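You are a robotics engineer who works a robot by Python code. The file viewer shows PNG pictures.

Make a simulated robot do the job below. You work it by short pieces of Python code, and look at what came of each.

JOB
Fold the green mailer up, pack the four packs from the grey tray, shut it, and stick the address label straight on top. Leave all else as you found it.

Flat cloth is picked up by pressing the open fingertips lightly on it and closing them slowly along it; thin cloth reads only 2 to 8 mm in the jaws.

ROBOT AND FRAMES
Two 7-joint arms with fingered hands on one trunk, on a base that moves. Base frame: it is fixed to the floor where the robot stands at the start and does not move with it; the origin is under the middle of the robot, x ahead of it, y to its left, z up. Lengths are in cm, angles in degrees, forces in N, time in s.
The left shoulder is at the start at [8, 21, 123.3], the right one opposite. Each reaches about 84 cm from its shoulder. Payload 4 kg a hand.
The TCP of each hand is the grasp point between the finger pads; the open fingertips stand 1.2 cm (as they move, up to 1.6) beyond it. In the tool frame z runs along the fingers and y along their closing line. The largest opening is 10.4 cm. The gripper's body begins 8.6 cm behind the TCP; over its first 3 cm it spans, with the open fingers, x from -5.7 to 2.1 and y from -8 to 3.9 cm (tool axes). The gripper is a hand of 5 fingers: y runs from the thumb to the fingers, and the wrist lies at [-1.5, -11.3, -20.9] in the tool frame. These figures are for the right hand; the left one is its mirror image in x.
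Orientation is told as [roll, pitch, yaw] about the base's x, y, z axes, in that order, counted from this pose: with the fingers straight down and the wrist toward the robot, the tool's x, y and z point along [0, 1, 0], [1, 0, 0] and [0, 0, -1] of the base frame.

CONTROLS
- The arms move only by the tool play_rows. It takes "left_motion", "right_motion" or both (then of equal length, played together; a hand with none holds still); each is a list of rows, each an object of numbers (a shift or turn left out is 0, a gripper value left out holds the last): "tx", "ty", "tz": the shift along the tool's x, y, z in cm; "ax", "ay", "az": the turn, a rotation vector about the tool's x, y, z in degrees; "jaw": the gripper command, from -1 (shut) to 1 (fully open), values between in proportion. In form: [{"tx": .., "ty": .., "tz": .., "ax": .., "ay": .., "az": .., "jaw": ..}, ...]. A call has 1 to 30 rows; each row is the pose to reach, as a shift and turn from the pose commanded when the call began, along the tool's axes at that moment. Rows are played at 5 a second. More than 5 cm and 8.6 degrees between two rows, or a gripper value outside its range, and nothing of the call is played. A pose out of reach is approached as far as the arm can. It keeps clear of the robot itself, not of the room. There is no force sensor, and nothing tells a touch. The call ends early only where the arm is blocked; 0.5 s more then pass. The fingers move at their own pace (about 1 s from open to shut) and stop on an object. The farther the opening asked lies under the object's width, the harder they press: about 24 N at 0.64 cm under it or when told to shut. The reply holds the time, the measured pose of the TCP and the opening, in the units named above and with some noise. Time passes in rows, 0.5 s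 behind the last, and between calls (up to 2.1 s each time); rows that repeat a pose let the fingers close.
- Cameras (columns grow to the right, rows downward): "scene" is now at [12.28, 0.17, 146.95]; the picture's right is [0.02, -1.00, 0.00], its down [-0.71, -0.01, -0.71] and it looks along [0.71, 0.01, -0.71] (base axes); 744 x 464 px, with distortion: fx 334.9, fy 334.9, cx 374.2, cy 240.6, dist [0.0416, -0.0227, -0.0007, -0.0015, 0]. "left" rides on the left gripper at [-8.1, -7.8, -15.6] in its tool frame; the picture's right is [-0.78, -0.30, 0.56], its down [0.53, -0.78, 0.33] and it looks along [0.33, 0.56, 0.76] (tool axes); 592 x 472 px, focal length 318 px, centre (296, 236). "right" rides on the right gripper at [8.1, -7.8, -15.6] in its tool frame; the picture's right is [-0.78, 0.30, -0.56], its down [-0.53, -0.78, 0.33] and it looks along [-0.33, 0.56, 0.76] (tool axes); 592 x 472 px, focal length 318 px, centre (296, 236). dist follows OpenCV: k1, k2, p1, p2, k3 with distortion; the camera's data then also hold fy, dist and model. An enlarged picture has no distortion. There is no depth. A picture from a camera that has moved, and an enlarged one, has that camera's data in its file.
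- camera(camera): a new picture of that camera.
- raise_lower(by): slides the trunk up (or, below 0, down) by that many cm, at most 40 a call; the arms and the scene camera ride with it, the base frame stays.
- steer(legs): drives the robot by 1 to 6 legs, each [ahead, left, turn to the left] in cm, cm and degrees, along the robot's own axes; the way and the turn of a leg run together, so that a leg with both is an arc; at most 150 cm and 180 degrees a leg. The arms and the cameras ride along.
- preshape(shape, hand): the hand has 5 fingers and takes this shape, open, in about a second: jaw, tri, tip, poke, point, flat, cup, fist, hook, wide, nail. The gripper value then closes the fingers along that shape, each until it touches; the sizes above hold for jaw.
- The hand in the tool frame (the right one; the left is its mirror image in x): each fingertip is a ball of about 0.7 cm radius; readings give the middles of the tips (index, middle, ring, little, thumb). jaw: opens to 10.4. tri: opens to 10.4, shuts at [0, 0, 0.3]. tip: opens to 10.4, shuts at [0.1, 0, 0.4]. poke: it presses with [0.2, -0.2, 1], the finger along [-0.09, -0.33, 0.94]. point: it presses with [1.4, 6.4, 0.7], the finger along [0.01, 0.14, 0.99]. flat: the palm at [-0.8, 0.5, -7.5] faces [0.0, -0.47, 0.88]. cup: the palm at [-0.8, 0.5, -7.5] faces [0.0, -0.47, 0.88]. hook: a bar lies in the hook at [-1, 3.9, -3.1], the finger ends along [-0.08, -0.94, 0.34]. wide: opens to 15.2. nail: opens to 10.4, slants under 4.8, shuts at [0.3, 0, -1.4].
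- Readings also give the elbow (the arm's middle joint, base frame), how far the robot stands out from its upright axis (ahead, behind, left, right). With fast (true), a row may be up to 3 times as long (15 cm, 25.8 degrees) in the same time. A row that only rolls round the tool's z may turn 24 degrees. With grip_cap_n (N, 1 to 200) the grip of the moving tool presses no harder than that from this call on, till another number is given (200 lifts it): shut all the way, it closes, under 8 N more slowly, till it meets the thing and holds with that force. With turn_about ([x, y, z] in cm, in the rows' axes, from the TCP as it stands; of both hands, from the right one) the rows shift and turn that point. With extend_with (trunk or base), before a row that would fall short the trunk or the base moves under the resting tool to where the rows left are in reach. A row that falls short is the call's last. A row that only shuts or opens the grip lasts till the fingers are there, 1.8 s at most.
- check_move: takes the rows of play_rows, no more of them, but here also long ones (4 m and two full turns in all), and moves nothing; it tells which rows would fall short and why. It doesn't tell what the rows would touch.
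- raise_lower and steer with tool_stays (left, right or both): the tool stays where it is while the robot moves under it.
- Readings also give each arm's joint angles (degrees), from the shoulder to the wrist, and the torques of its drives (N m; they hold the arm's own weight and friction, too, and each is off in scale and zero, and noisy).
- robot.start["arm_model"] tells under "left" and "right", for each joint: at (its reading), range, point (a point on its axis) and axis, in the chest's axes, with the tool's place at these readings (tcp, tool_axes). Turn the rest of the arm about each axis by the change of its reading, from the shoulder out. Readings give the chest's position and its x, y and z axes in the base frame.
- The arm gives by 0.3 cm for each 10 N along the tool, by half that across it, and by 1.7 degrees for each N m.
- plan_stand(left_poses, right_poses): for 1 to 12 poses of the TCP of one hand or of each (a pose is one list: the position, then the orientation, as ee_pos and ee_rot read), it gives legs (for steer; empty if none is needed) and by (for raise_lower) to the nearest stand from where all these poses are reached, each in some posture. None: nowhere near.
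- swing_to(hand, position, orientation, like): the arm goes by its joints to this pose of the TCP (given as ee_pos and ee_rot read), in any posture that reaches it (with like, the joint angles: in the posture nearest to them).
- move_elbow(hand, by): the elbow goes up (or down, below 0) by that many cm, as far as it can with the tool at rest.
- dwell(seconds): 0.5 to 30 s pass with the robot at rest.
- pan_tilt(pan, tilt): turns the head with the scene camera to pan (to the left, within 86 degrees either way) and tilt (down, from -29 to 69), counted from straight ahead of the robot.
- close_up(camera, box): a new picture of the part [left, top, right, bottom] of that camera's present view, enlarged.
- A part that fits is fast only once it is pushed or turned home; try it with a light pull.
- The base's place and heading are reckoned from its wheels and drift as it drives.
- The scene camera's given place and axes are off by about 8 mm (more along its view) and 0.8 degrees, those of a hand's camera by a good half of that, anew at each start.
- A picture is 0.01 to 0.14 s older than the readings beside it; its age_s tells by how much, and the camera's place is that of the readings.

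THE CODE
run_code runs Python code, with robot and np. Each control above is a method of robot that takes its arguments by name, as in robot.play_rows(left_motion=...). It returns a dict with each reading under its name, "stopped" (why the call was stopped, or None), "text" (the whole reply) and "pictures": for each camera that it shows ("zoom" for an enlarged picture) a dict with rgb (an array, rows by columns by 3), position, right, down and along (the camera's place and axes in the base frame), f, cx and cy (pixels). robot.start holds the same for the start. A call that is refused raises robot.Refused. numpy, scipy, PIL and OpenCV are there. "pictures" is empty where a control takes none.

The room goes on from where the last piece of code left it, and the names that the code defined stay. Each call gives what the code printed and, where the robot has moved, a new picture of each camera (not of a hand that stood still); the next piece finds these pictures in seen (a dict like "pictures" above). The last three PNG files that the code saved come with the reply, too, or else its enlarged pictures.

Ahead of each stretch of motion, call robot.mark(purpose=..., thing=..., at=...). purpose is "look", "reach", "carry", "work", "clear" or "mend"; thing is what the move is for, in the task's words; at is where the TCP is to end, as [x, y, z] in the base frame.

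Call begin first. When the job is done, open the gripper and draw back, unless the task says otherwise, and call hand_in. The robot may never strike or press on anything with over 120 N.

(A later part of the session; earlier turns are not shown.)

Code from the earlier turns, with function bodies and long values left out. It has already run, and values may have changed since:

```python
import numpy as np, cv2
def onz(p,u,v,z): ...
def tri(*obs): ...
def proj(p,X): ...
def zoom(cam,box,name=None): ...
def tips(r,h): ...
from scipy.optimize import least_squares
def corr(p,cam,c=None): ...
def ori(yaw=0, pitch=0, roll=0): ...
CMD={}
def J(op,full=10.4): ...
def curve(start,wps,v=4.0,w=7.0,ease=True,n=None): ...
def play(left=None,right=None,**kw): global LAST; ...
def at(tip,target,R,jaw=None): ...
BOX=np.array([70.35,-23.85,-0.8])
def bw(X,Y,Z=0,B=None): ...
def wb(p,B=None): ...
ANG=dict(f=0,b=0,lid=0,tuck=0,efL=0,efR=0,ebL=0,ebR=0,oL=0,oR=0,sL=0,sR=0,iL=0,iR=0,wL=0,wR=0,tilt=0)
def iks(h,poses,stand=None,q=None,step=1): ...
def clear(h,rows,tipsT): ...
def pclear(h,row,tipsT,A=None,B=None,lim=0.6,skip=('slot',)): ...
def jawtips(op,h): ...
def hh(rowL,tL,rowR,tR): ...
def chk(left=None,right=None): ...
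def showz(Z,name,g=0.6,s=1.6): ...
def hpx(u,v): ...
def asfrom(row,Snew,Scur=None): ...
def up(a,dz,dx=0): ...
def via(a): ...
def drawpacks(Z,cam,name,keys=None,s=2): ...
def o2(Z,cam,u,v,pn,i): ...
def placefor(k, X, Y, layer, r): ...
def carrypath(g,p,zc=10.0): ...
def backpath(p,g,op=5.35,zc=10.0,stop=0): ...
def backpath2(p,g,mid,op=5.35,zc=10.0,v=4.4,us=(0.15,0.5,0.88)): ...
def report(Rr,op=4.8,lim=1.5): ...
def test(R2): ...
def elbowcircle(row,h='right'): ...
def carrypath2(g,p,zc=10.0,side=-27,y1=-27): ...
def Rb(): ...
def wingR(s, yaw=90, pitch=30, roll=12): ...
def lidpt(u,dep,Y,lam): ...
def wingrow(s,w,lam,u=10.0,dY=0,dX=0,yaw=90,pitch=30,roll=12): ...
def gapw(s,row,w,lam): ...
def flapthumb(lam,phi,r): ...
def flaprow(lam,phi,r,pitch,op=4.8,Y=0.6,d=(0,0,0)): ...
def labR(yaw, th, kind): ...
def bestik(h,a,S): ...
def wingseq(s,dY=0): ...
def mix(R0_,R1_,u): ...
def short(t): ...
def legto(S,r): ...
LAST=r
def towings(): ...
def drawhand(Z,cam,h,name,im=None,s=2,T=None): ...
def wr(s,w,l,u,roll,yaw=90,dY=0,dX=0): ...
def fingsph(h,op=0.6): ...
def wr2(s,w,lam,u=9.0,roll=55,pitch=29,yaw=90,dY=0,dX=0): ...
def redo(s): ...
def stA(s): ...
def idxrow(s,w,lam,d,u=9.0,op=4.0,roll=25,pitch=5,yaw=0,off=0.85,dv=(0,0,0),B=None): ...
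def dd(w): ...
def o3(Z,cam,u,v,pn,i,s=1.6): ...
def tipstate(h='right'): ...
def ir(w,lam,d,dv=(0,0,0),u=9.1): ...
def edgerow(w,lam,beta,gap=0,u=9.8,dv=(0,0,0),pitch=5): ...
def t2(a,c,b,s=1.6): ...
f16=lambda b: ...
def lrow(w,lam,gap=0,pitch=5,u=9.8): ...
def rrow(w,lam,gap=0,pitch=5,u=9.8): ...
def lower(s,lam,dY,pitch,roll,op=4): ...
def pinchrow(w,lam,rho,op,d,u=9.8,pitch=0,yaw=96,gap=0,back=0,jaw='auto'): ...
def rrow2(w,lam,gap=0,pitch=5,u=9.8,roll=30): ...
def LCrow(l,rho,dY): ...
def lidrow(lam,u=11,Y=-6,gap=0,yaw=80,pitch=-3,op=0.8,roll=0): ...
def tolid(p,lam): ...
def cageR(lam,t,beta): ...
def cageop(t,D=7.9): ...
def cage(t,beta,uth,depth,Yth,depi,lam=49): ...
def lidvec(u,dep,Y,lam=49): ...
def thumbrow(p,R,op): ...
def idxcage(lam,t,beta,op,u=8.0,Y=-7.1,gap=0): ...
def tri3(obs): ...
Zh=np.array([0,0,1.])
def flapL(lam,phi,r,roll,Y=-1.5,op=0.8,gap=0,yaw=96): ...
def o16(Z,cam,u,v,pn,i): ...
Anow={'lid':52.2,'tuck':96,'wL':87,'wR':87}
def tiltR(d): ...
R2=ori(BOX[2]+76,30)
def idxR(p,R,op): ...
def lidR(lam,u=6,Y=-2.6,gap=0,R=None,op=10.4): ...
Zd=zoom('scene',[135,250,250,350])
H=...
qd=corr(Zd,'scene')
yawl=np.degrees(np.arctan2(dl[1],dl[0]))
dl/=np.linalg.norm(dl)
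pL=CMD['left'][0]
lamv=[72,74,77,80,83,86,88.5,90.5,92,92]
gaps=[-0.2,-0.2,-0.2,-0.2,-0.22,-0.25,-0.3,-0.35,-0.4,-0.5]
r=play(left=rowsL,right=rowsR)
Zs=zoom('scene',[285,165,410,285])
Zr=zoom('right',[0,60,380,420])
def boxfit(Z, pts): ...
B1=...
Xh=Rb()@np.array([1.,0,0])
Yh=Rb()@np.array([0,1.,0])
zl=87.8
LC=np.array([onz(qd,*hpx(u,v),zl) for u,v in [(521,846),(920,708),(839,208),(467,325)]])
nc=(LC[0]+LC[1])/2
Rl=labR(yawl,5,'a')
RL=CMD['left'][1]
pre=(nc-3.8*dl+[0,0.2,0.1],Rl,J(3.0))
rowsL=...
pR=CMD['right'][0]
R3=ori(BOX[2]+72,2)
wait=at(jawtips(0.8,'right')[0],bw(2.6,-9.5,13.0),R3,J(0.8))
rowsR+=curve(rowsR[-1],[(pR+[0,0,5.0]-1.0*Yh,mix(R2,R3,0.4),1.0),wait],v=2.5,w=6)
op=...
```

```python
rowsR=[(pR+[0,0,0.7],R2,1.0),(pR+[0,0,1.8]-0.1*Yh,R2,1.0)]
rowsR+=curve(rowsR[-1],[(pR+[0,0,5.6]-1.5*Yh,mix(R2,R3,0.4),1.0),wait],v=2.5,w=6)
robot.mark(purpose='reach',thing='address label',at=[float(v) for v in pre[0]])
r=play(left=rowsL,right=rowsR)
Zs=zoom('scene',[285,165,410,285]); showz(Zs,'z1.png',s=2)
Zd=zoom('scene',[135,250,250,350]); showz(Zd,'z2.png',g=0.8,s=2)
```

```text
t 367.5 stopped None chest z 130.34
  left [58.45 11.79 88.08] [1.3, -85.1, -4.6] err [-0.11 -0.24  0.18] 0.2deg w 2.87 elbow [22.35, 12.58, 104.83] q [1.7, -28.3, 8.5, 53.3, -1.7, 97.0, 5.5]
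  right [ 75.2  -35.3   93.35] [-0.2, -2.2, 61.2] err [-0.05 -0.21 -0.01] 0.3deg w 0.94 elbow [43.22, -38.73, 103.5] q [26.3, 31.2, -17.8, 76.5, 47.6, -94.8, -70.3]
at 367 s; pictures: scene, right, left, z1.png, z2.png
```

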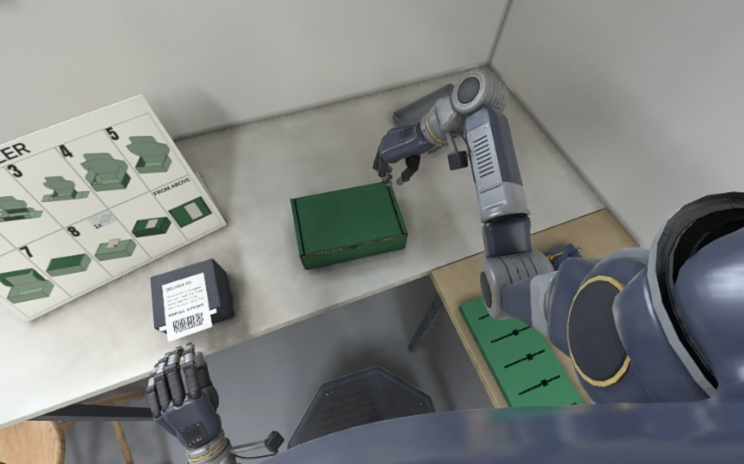

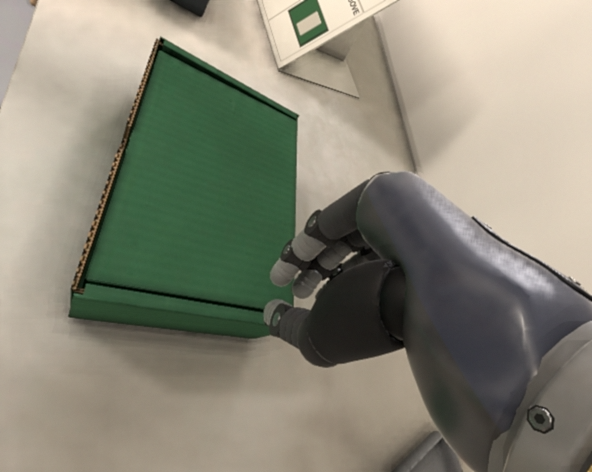

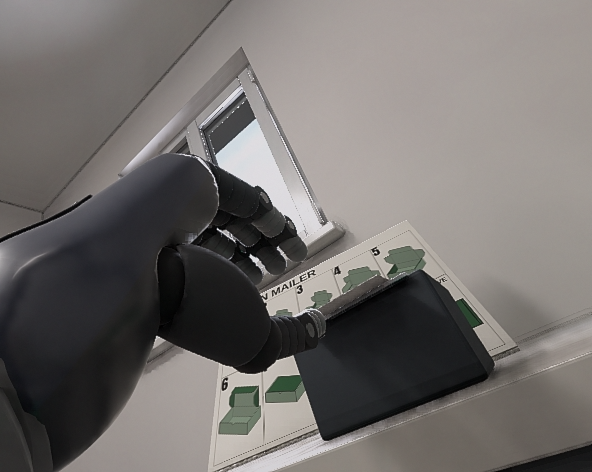

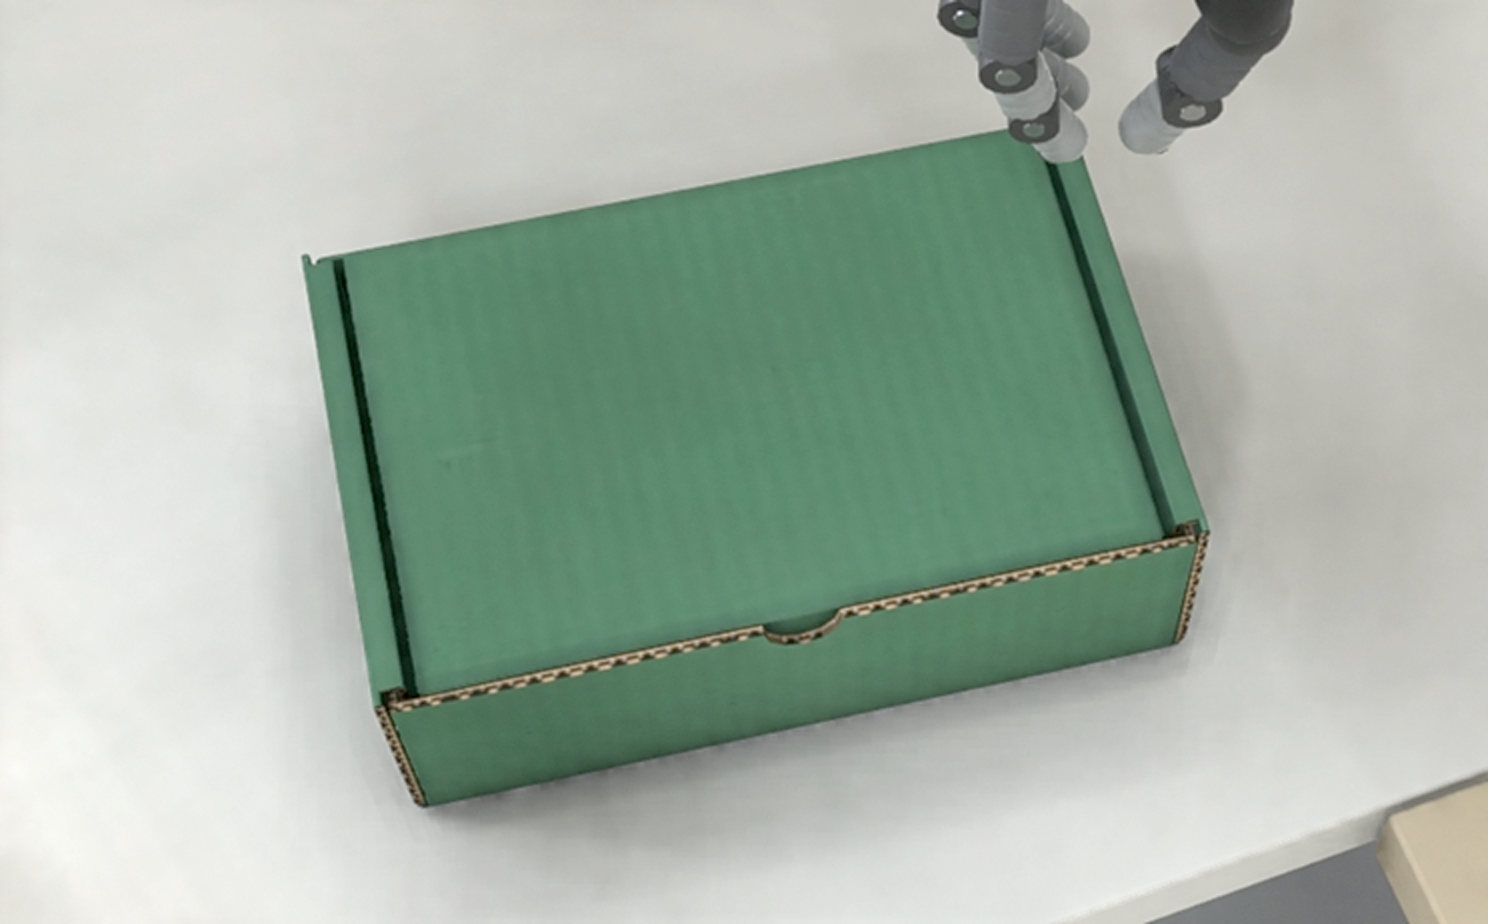

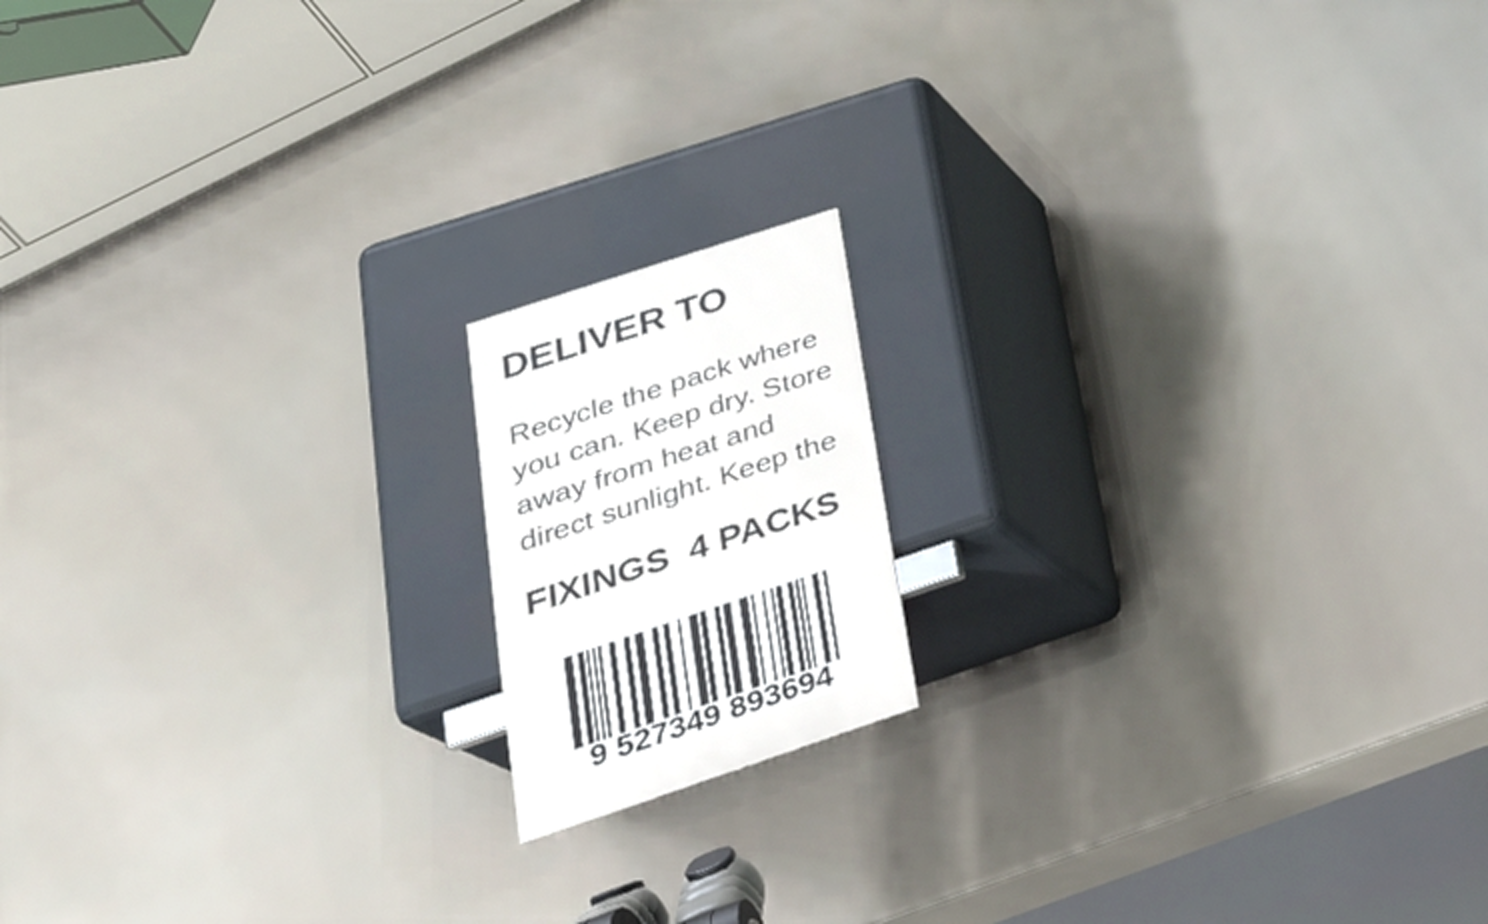

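```python
Zl=zoom('left',[280,235,440,360]); showz(Zl,'z1.png',g=0.6,s=2)
Zl2=zoom('left',[270,220,530,450]); showz(Zl2,'z2.png',g=0.5,s=2)
print(np.round(tips(LAST,'left'),2))
```

```text
[[58.99 11.14 90.27]
 [59.09 12.85 90.27]
 [58.72 14.46 90.22]
 [57.73 16.12 90.55]
 [58.53 11.81 85.8 ]]
at 367 s; pictures: z1.png, z2.png
```

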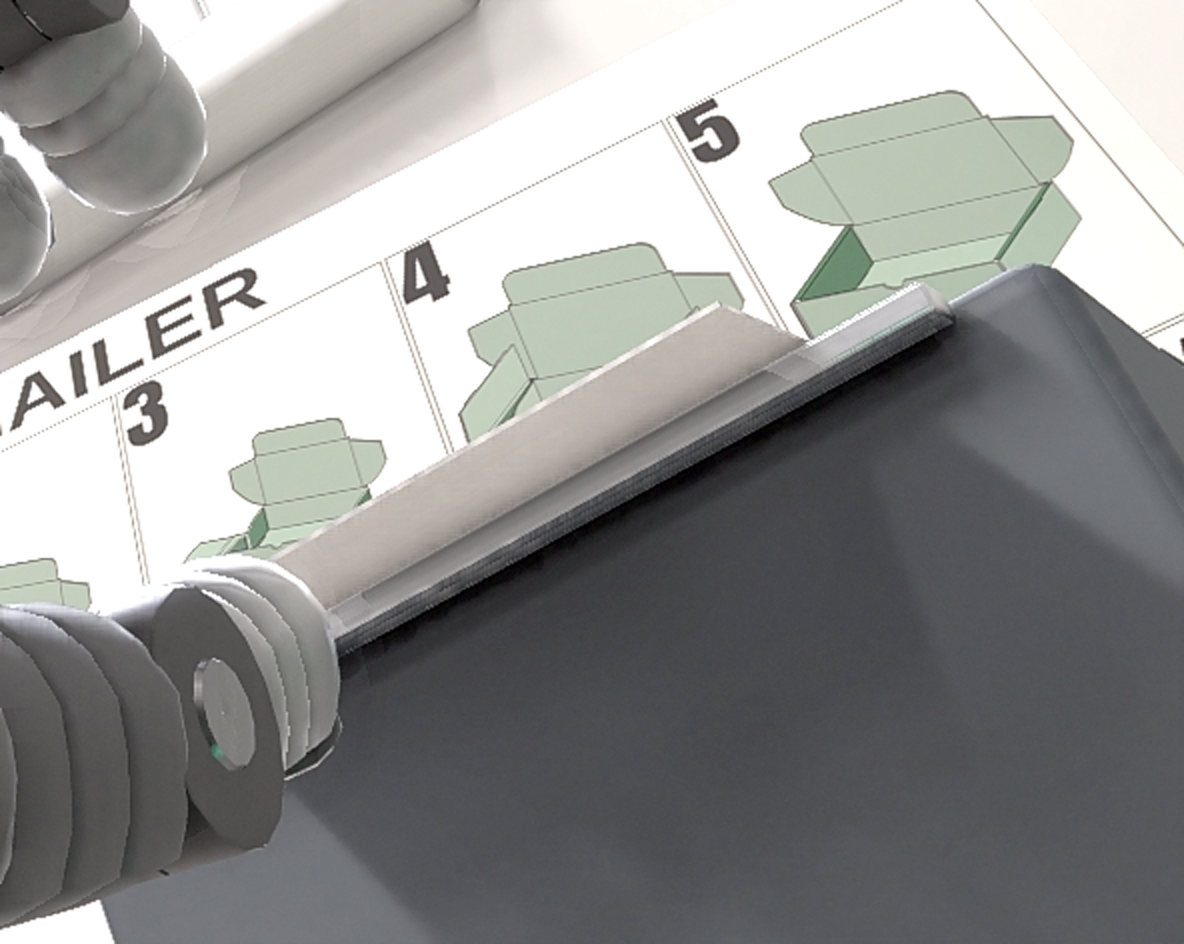

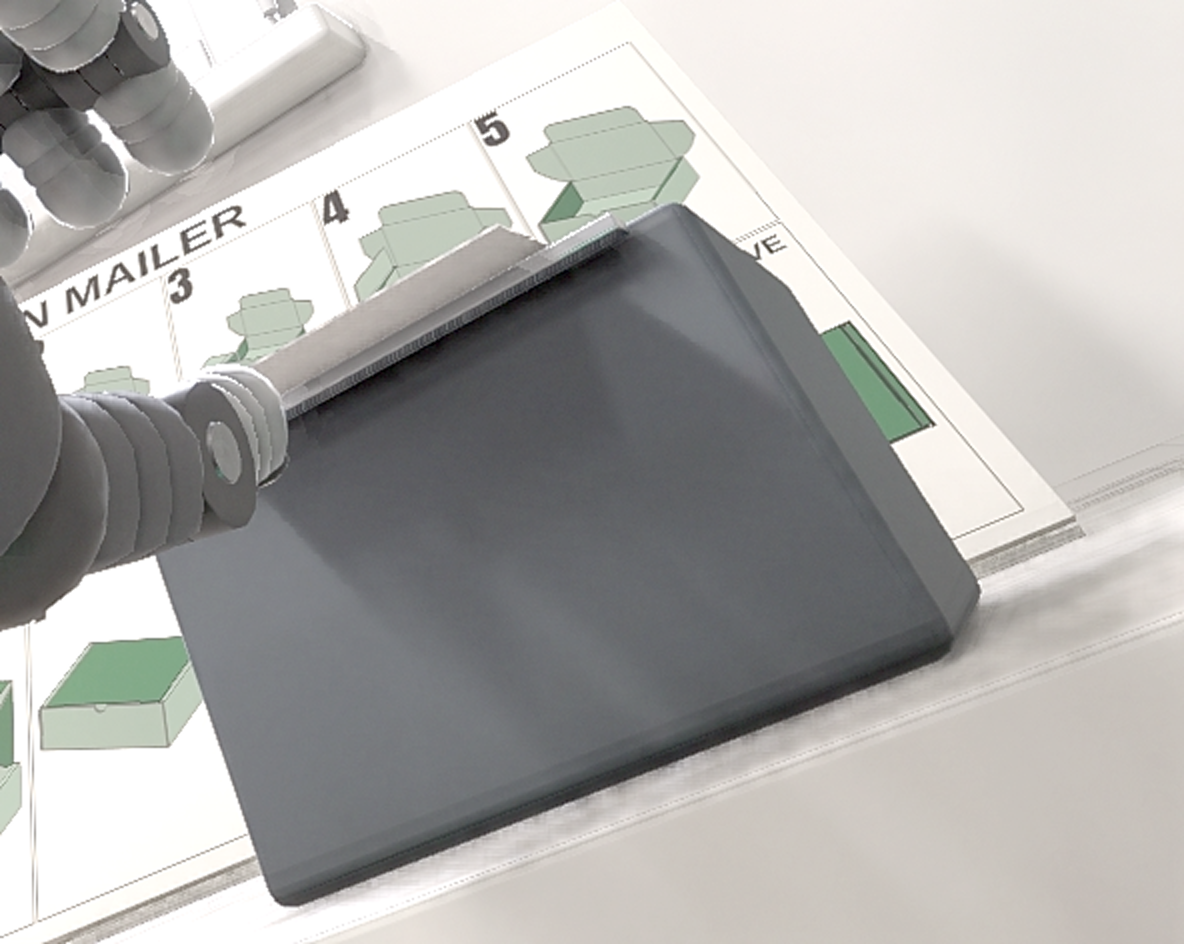

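```python
qd=corr(Zd,'scene');ql=corr(Zl,'left')
c=tri((qd,*hpx(919,707)),(ql,*hpx(718,303)));print('corner',c)
print('bar',tri((qd,*hpx(962,574)),(ql,*hpx(922,283))))
print('disp bottom',tri((qd,*hpx(1119,615)),(corr(Zl2,'left'),*hpx(950,650))))
T=tips(LAST,'left')
print('idx in scene',(proj(qd,T[:2])+0.5)*2-0.5,'radius px',0.72*qd['f']*2/np.linalg.norm(T[0]-qd['position']))
print('idx in left',(proj(corr(Zl2,'left'),T[[0,1,4]])+0.5)*2-0.5)
zl=c[0][2]
LC=np.array([onz(qd,*hpx(u,v),zl) for u,v in [(520,845),(919,707),(838,207),(466,324)]]);print(LC.round(2),[round(float(np.linalg.norm(LC[i]-LC[(i+1)%4])),2) for i in range(4)])
```

```text
corner (array([62.16,  7.95, 87.68]), [0.11, 0.11])
bar (array([64.52,  6.61, 87.65]), [0.12, 0.12])
disp bottom (array([65.4 ,  5.76, 80.31]), [0.09, 0.09])
idx in scene [[719.02 903.99]
 [623.39 938.25]] radius px 32.88931763338523
idx in left [[173.72 135.01]
 [ 86.17 192.99]
 [234.54 439.5 ]]
[[62.66 15.45 87.68]
 [62.17  7.84 87.68]
 [73.6   7.15 87.68]
 [74.11 14.78 87.68]] [7.62, 11.45, 7.65, 11.47]
at 367 s; pictures: none, as the robot has not moved
```

```python
nc=(LC[0]+LC[1])/2;dl=(LC[2]+LC[3]-LC[0]-LC[1])/2;dl/=np.linalg.norm(dl);yawl=np.degrees(np.arctan2(dl[1],dl[0]))
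Rl=labR(yawl,2,'a')
g=np.array([nc[0],nc[1],87.58])+0.8*dl   # TCP; tips are 0.3 further
gc=g+np.array([0.1,0.24,-0.18])-0.1*Rl[:,0]
rowsL=curve(CMD['left'],[(gc-2.0*dl,Rl,J(2.4)),(gc,Rl,J(2.4))],v=1.3,w=3)
print(len(rowsL),g,chk(left=rowsL))
robot.mark(purpose='reach',thing='address label',at=[float(v) for v in g])
r=play(left=rowsL)
Zl=zoom('left',[230,220,400,360]); showz(Zl,'z1.png',g=0.6,s=2)
Zd=zoom('scene',[135,270,250,370]); showz(Zd,'z2.png',g=0.8,s=1.6)
print(np.round(tips(r,'left'),2))
```

```text
6 [63.22 11.6  87.58] every row is in reach
t 369.1 stopped None chest z 130.34
  left [63.33 11.53 87.64] [4.9, -88.3, -8.3] err [ 0.02 -0.21  0.24] 0.3deg w 2.5 elbow [26.38, 12.04, 102.7] q [0.5, -19.0, 10.2, 46.5, -2.6, 97.8, 5.4]
[[63.73 10.83 89.53]
 [63.83 12.61 89.53]
 [63.51 14.26 89.66]
 [62.41 15.92 89.98]
 [63.49 11.52 85.67]]
at 369 s; pictures: scene, left, z1.png, z2.png
```

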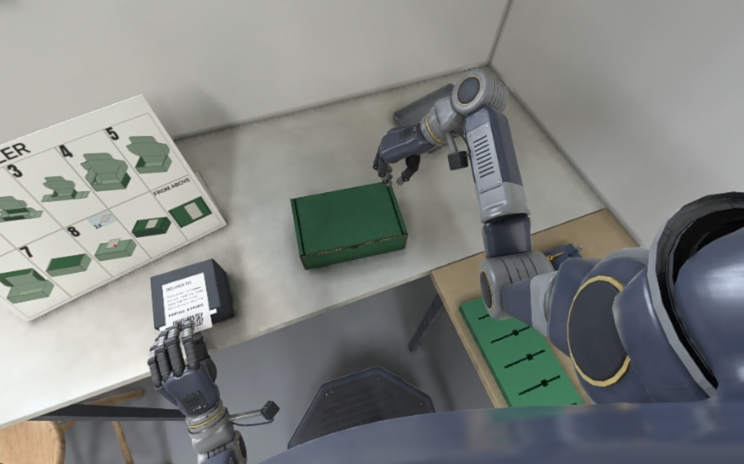

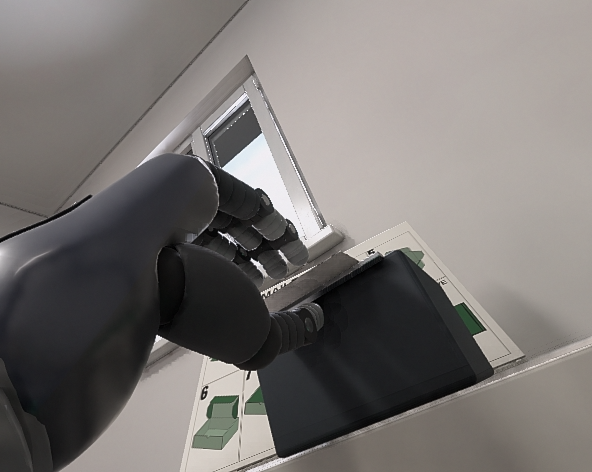

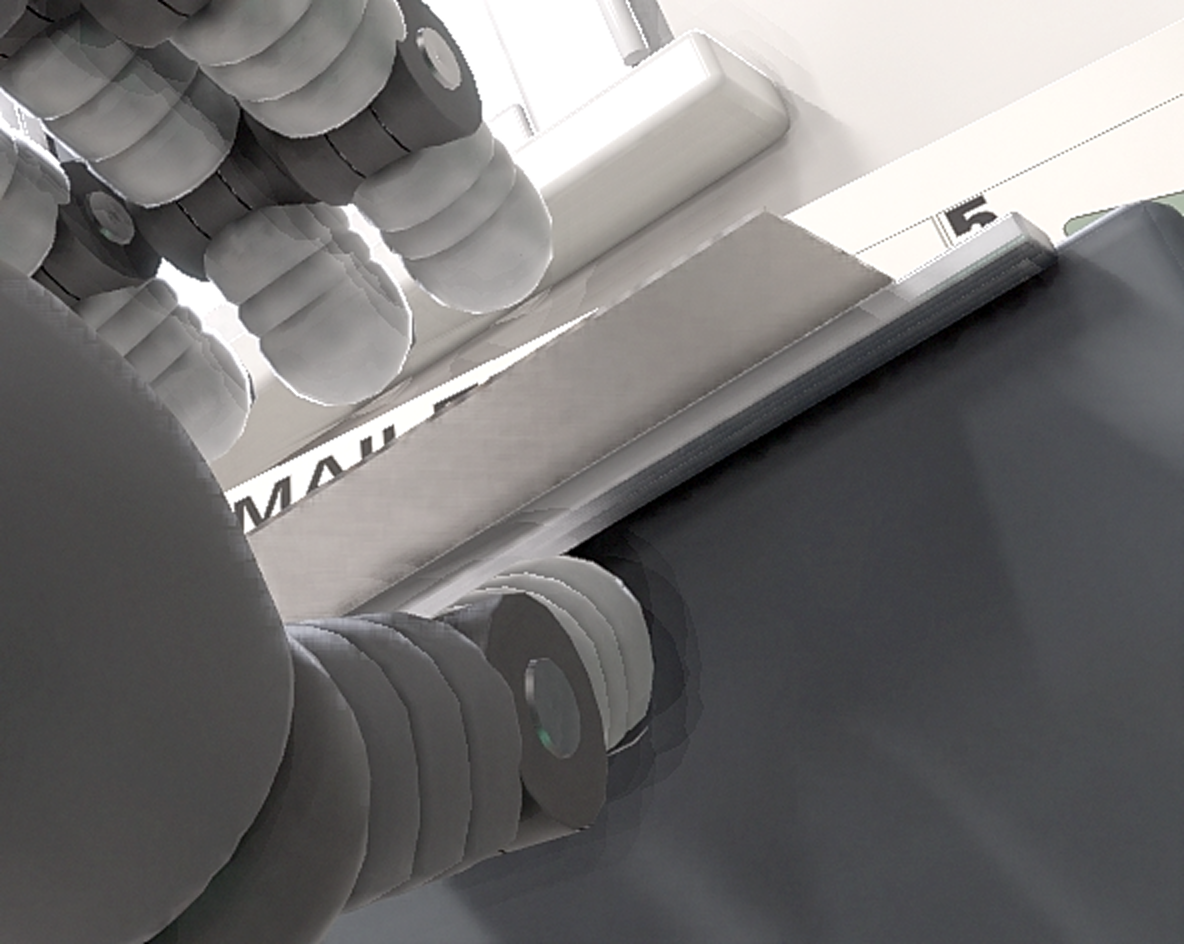

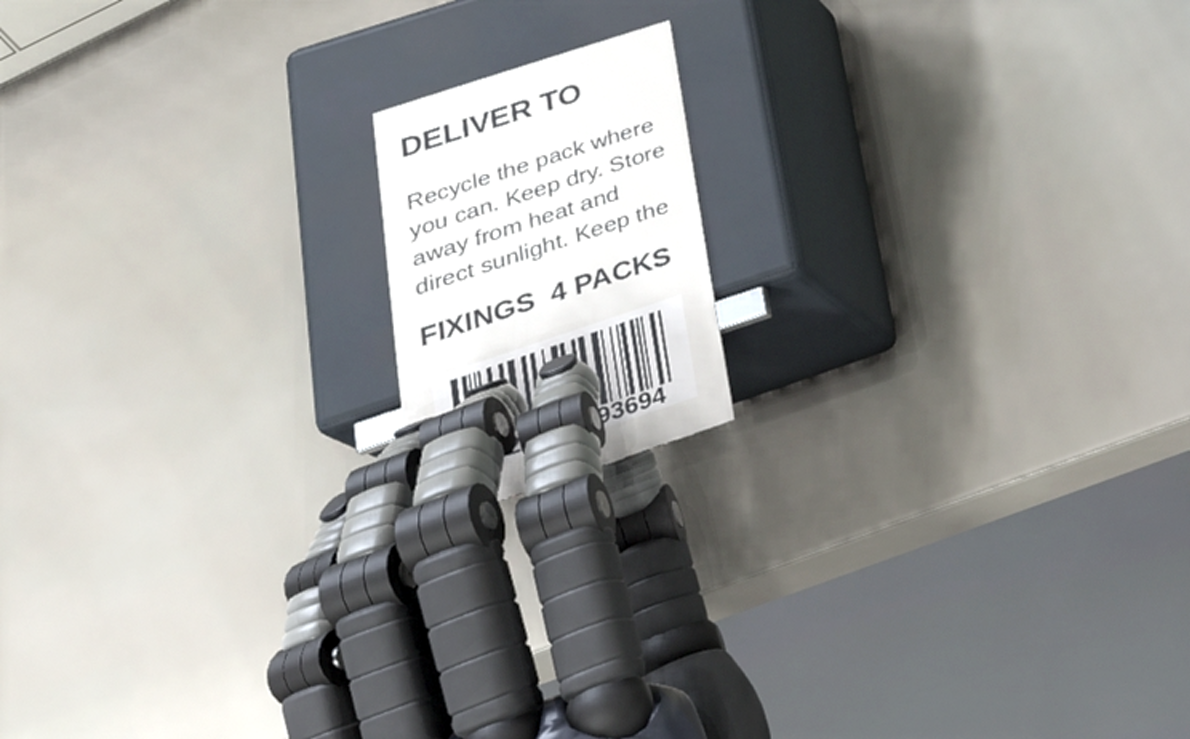

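```python
pL,RL=CMD['left']
r=play(left=[(pL,RL,J(1.2)),(pL,RL,-1.0),(pL,RL,-1.0)],grip_cap_n=14)
print(r['left_fingertips']);print(np.round(tips(r,'left'),2))
Zl=zoom('left',[230,220,400,360]); showz(Zl,'z1.png',g=0.6,s=1.6)
Zd=zoom('scene',[135,270,250,370]); showz(Zd,'z2.png',g=0.8,s=1.6)
```

```text
t 371.2 stopped None chest z 130.34
  left [63.35 11.53 87.64] [10.0, -88.0, -13.3] err [ 0.04 -0.21  0.24] 0.4deg w 0.01 elbow [26.38, 12.04, 102.7] q [0.5, -19.0, 10.2, 46.5, -2.7, 97.8, 5.2]
[[-0.47, 0.42, 0.36], [0.99, 0.49, 0.43], [2.86, 0.38, 0.06], [4.33, 0.29, -1.24], [0.04, -0.57, 0.34]]
[[63.7  11.04 88.04]
 [63.85 12.49 88.12]
 [63.59 14.38 88.04]
 [62.37 15.92 88.  ]
 [63.67 11.55 87.06]]
at 371 s; pictures: scene, left, z1.png, z2.png
```

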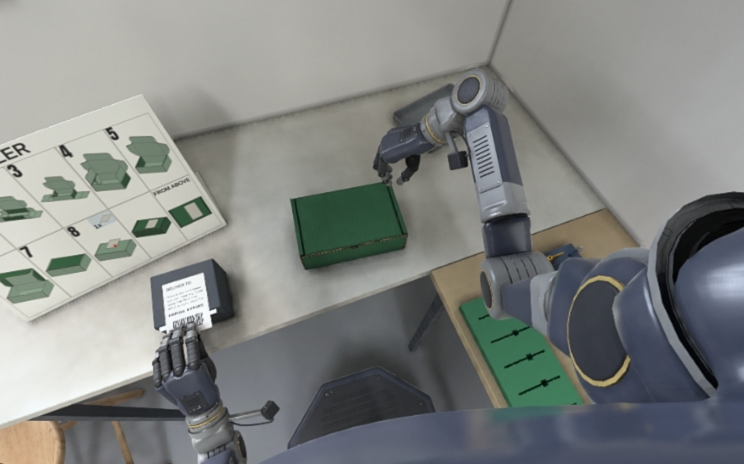

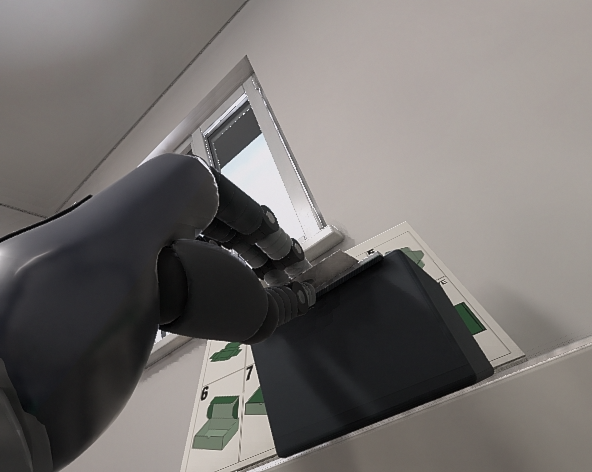

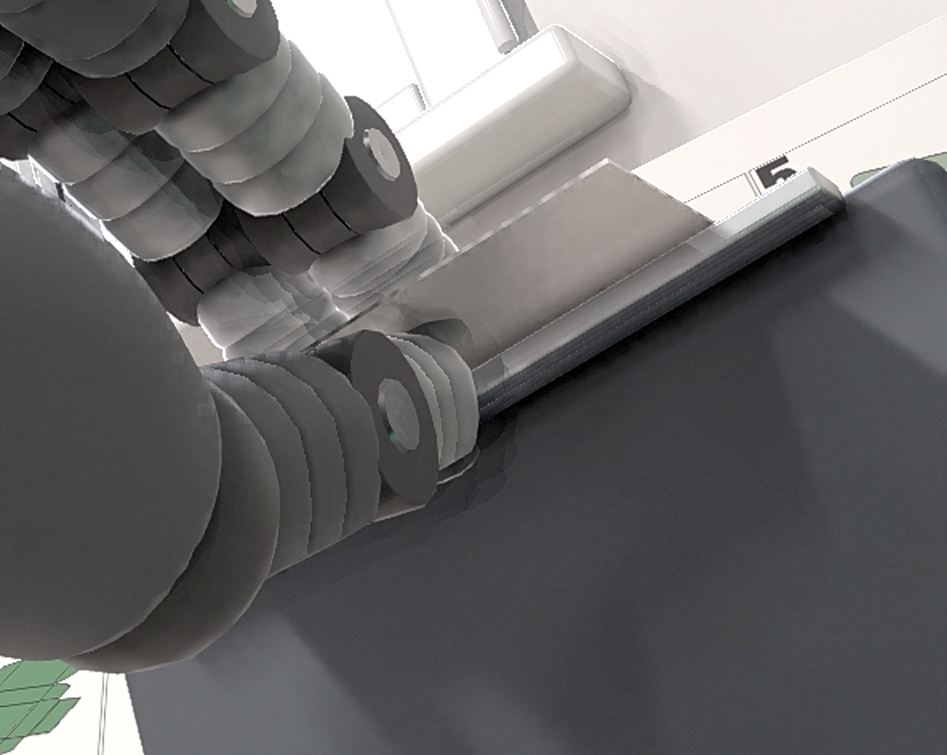

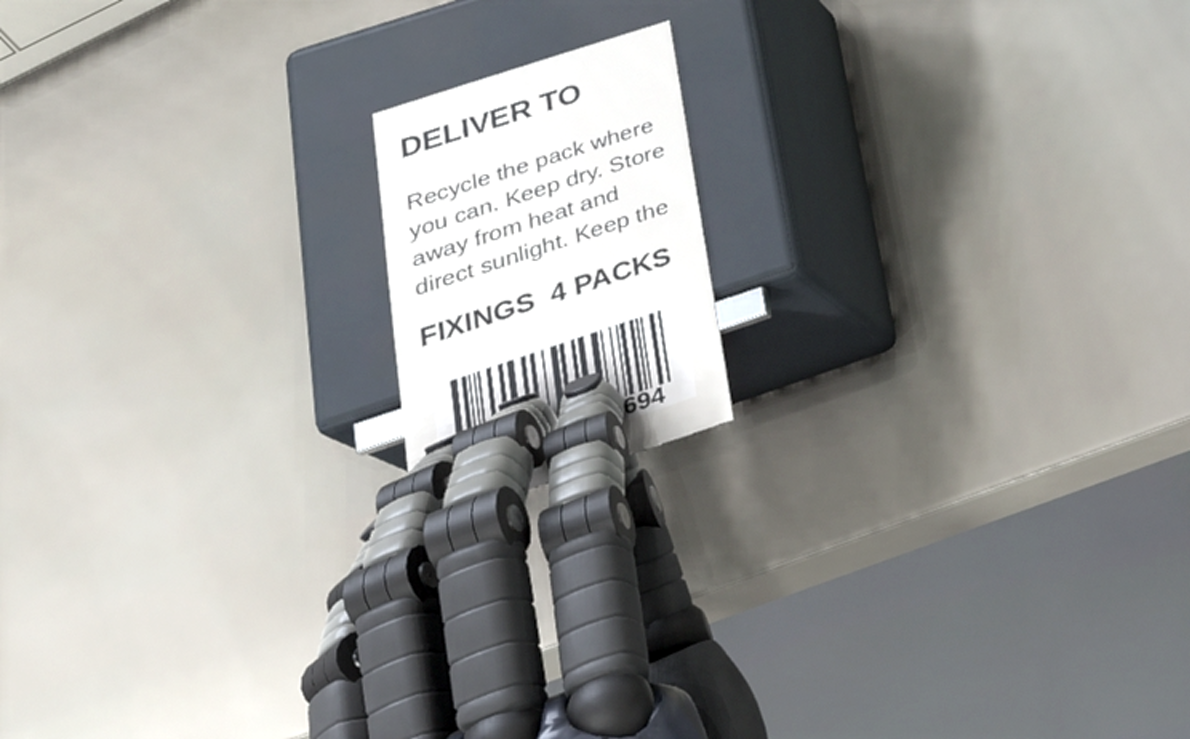

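```python
pL,RL=CMD['left']
wps=[(pL+0.5*Zh-0.05*dl,labR(yawl,4,'a'),-1.0),(pL+1.4*Zh-0.3*dl,labR(yawl,7,'a'),-1.0),(pL+3.0*Zh-1.0*dl,labR(yawl,9,'a'),-1.0)]
rowsL=curve(CMD['left'],wps,v=0.7,w=3)
robot.mark(purpose='carry',thing='address label',at=[float(v) for v in bw(-4.4,-1.9,10.2)])
r=play(left=rowsL)
print(r['left_fingertips'])
Zl=zoom('left',[220,200,460,400]); showz(Zl,'z1.png',g=0.6,s=1.6)
Zd=zoom('scene',[125,255,250,365]); showz(Zd,'z2.png',g=0.8,s=2)
```

```text
t 373.2 stopped None chest z 130.34
  left [62.31 11.7  90.59] [-0.1, -81.2, -3.1] err [-0.   -0.1   0.19] 0.3deg w 0.01 elbow [21.06, 12.66, 105.8] q [1.8, -31.3, 7.9, 66.9, -1.5, 82.7, 5.7]
[[-0.61, 0.54, 0.24], [1.08, 0.41, 0.35], [2.7, -0.04, -0.16], [4.28, 0.14, -1.25], [-0.13, -0.53, 0.32]]
at 373 s; pictures: scene, left, z1.png, z2.png
```

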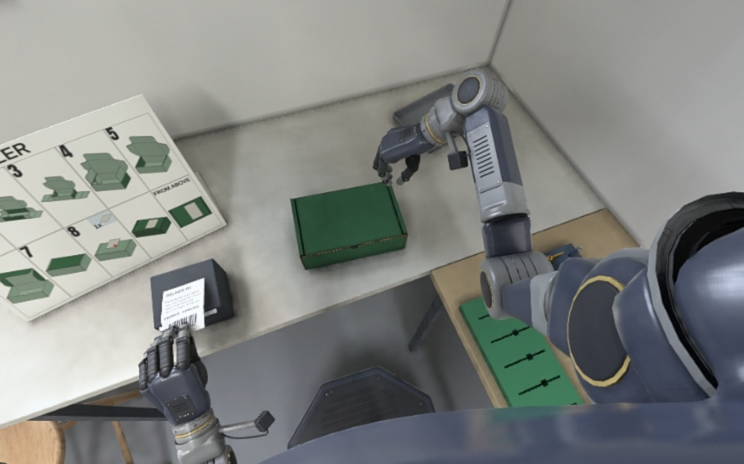

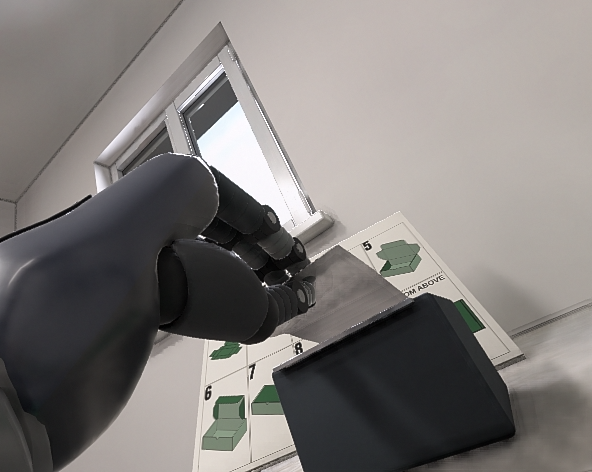

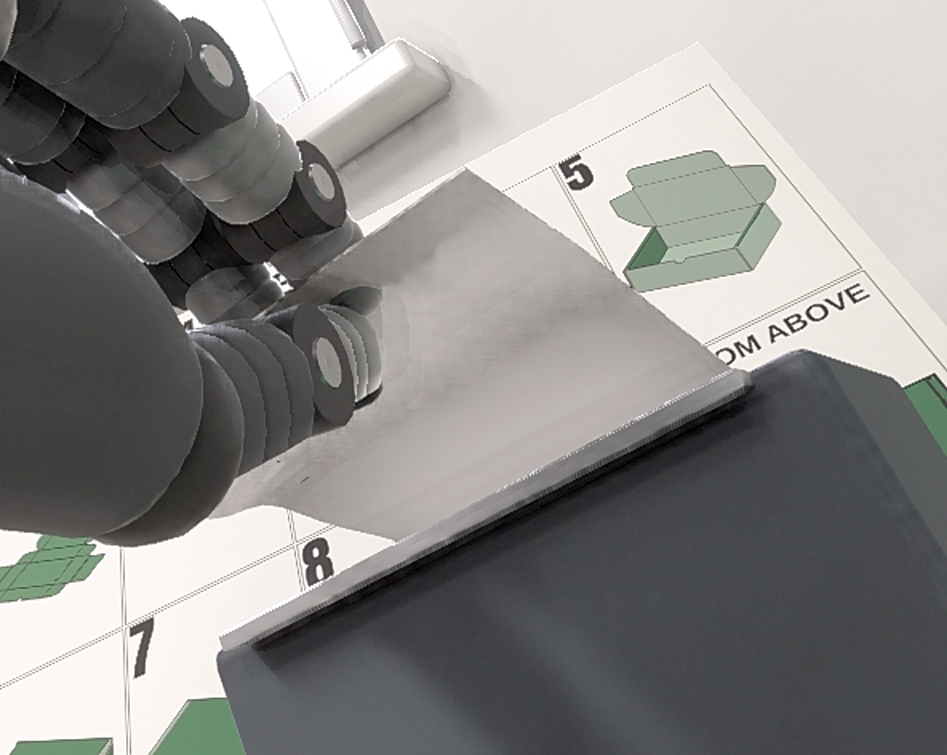

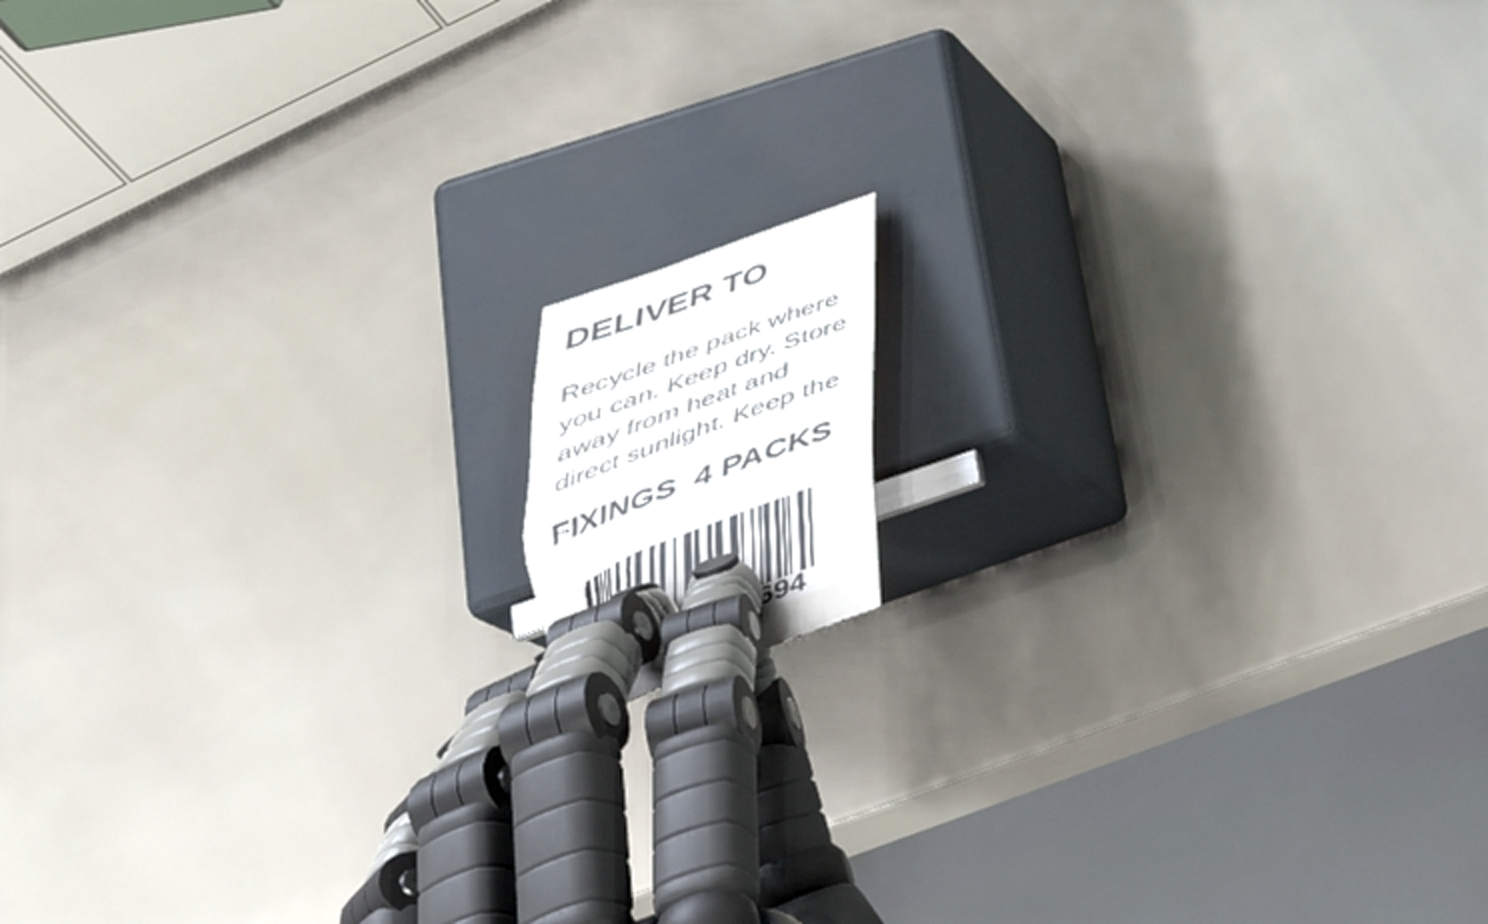

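```python
pL,RL=CMD['left']
Rp=labR(BOX[2],9,'a')
prep=(bw(-4.9,-1.7,14.3),Rp,-1.0)
wps=[(pL+3.0*Zh-0.5*dl,RL,-1.0),(np.array([62.5,3.0,96.0]),mix(RL,Rp,0.3),-1.0),(np.array([66.5,-14.0,96.0]),mix(RL,Rp,0.8),-1.0),prep]
rowsL=curve(CMD['left'],wps,v=3.0,w=5)
print(len(rowsL),chk(left=rowsL+[(bw(-4.4,-1.7,10.0),labR(BOX[2],14,'a'))]),hh(prep,np.array(r['left_fingertips']),CMD['right'],jawtips(0.8,'right')))
r=play(left=rowsL)
print(r['left_fingertips'])
Zs=zoom('scene',[275,160,415,290]); showz(Zs,'z1.png',g=0.9,s=2)
Zl=zoom('left',[220,200,480,420]); showz(Zl,'z2.png',g=0.6,s=2)
Zr=zoom('right',[0,0,330,300]); showz(Zr,'z3.png',g=0.8,s=2)
```

```text
17 every row is in reach (np.float64(7.6), 'tip0', 'f0.1')
t 377.7 stopped None chest z 130.34
  left [ 69.27 -24.93  94.47] [1.0, -81.1, -11.4] err [-0.06 -0.18  0.17] 0.3deg w 0.01 elbow [30.58, -0.94, 103.62] q [75.2, -28.1, -92.3, 44.4, -1.4, 76.1, -31.2]
[[-0.58, 0.55, 0.43], [1.08, 0.41, 0.35], [2.7, -0.04, -0.16], [4.28, 0.14, -1.25], [-0.11, -0.6, 0.21]]
at 378 s; pictures: scene, left, z1.png, z2.png, z3.png
```

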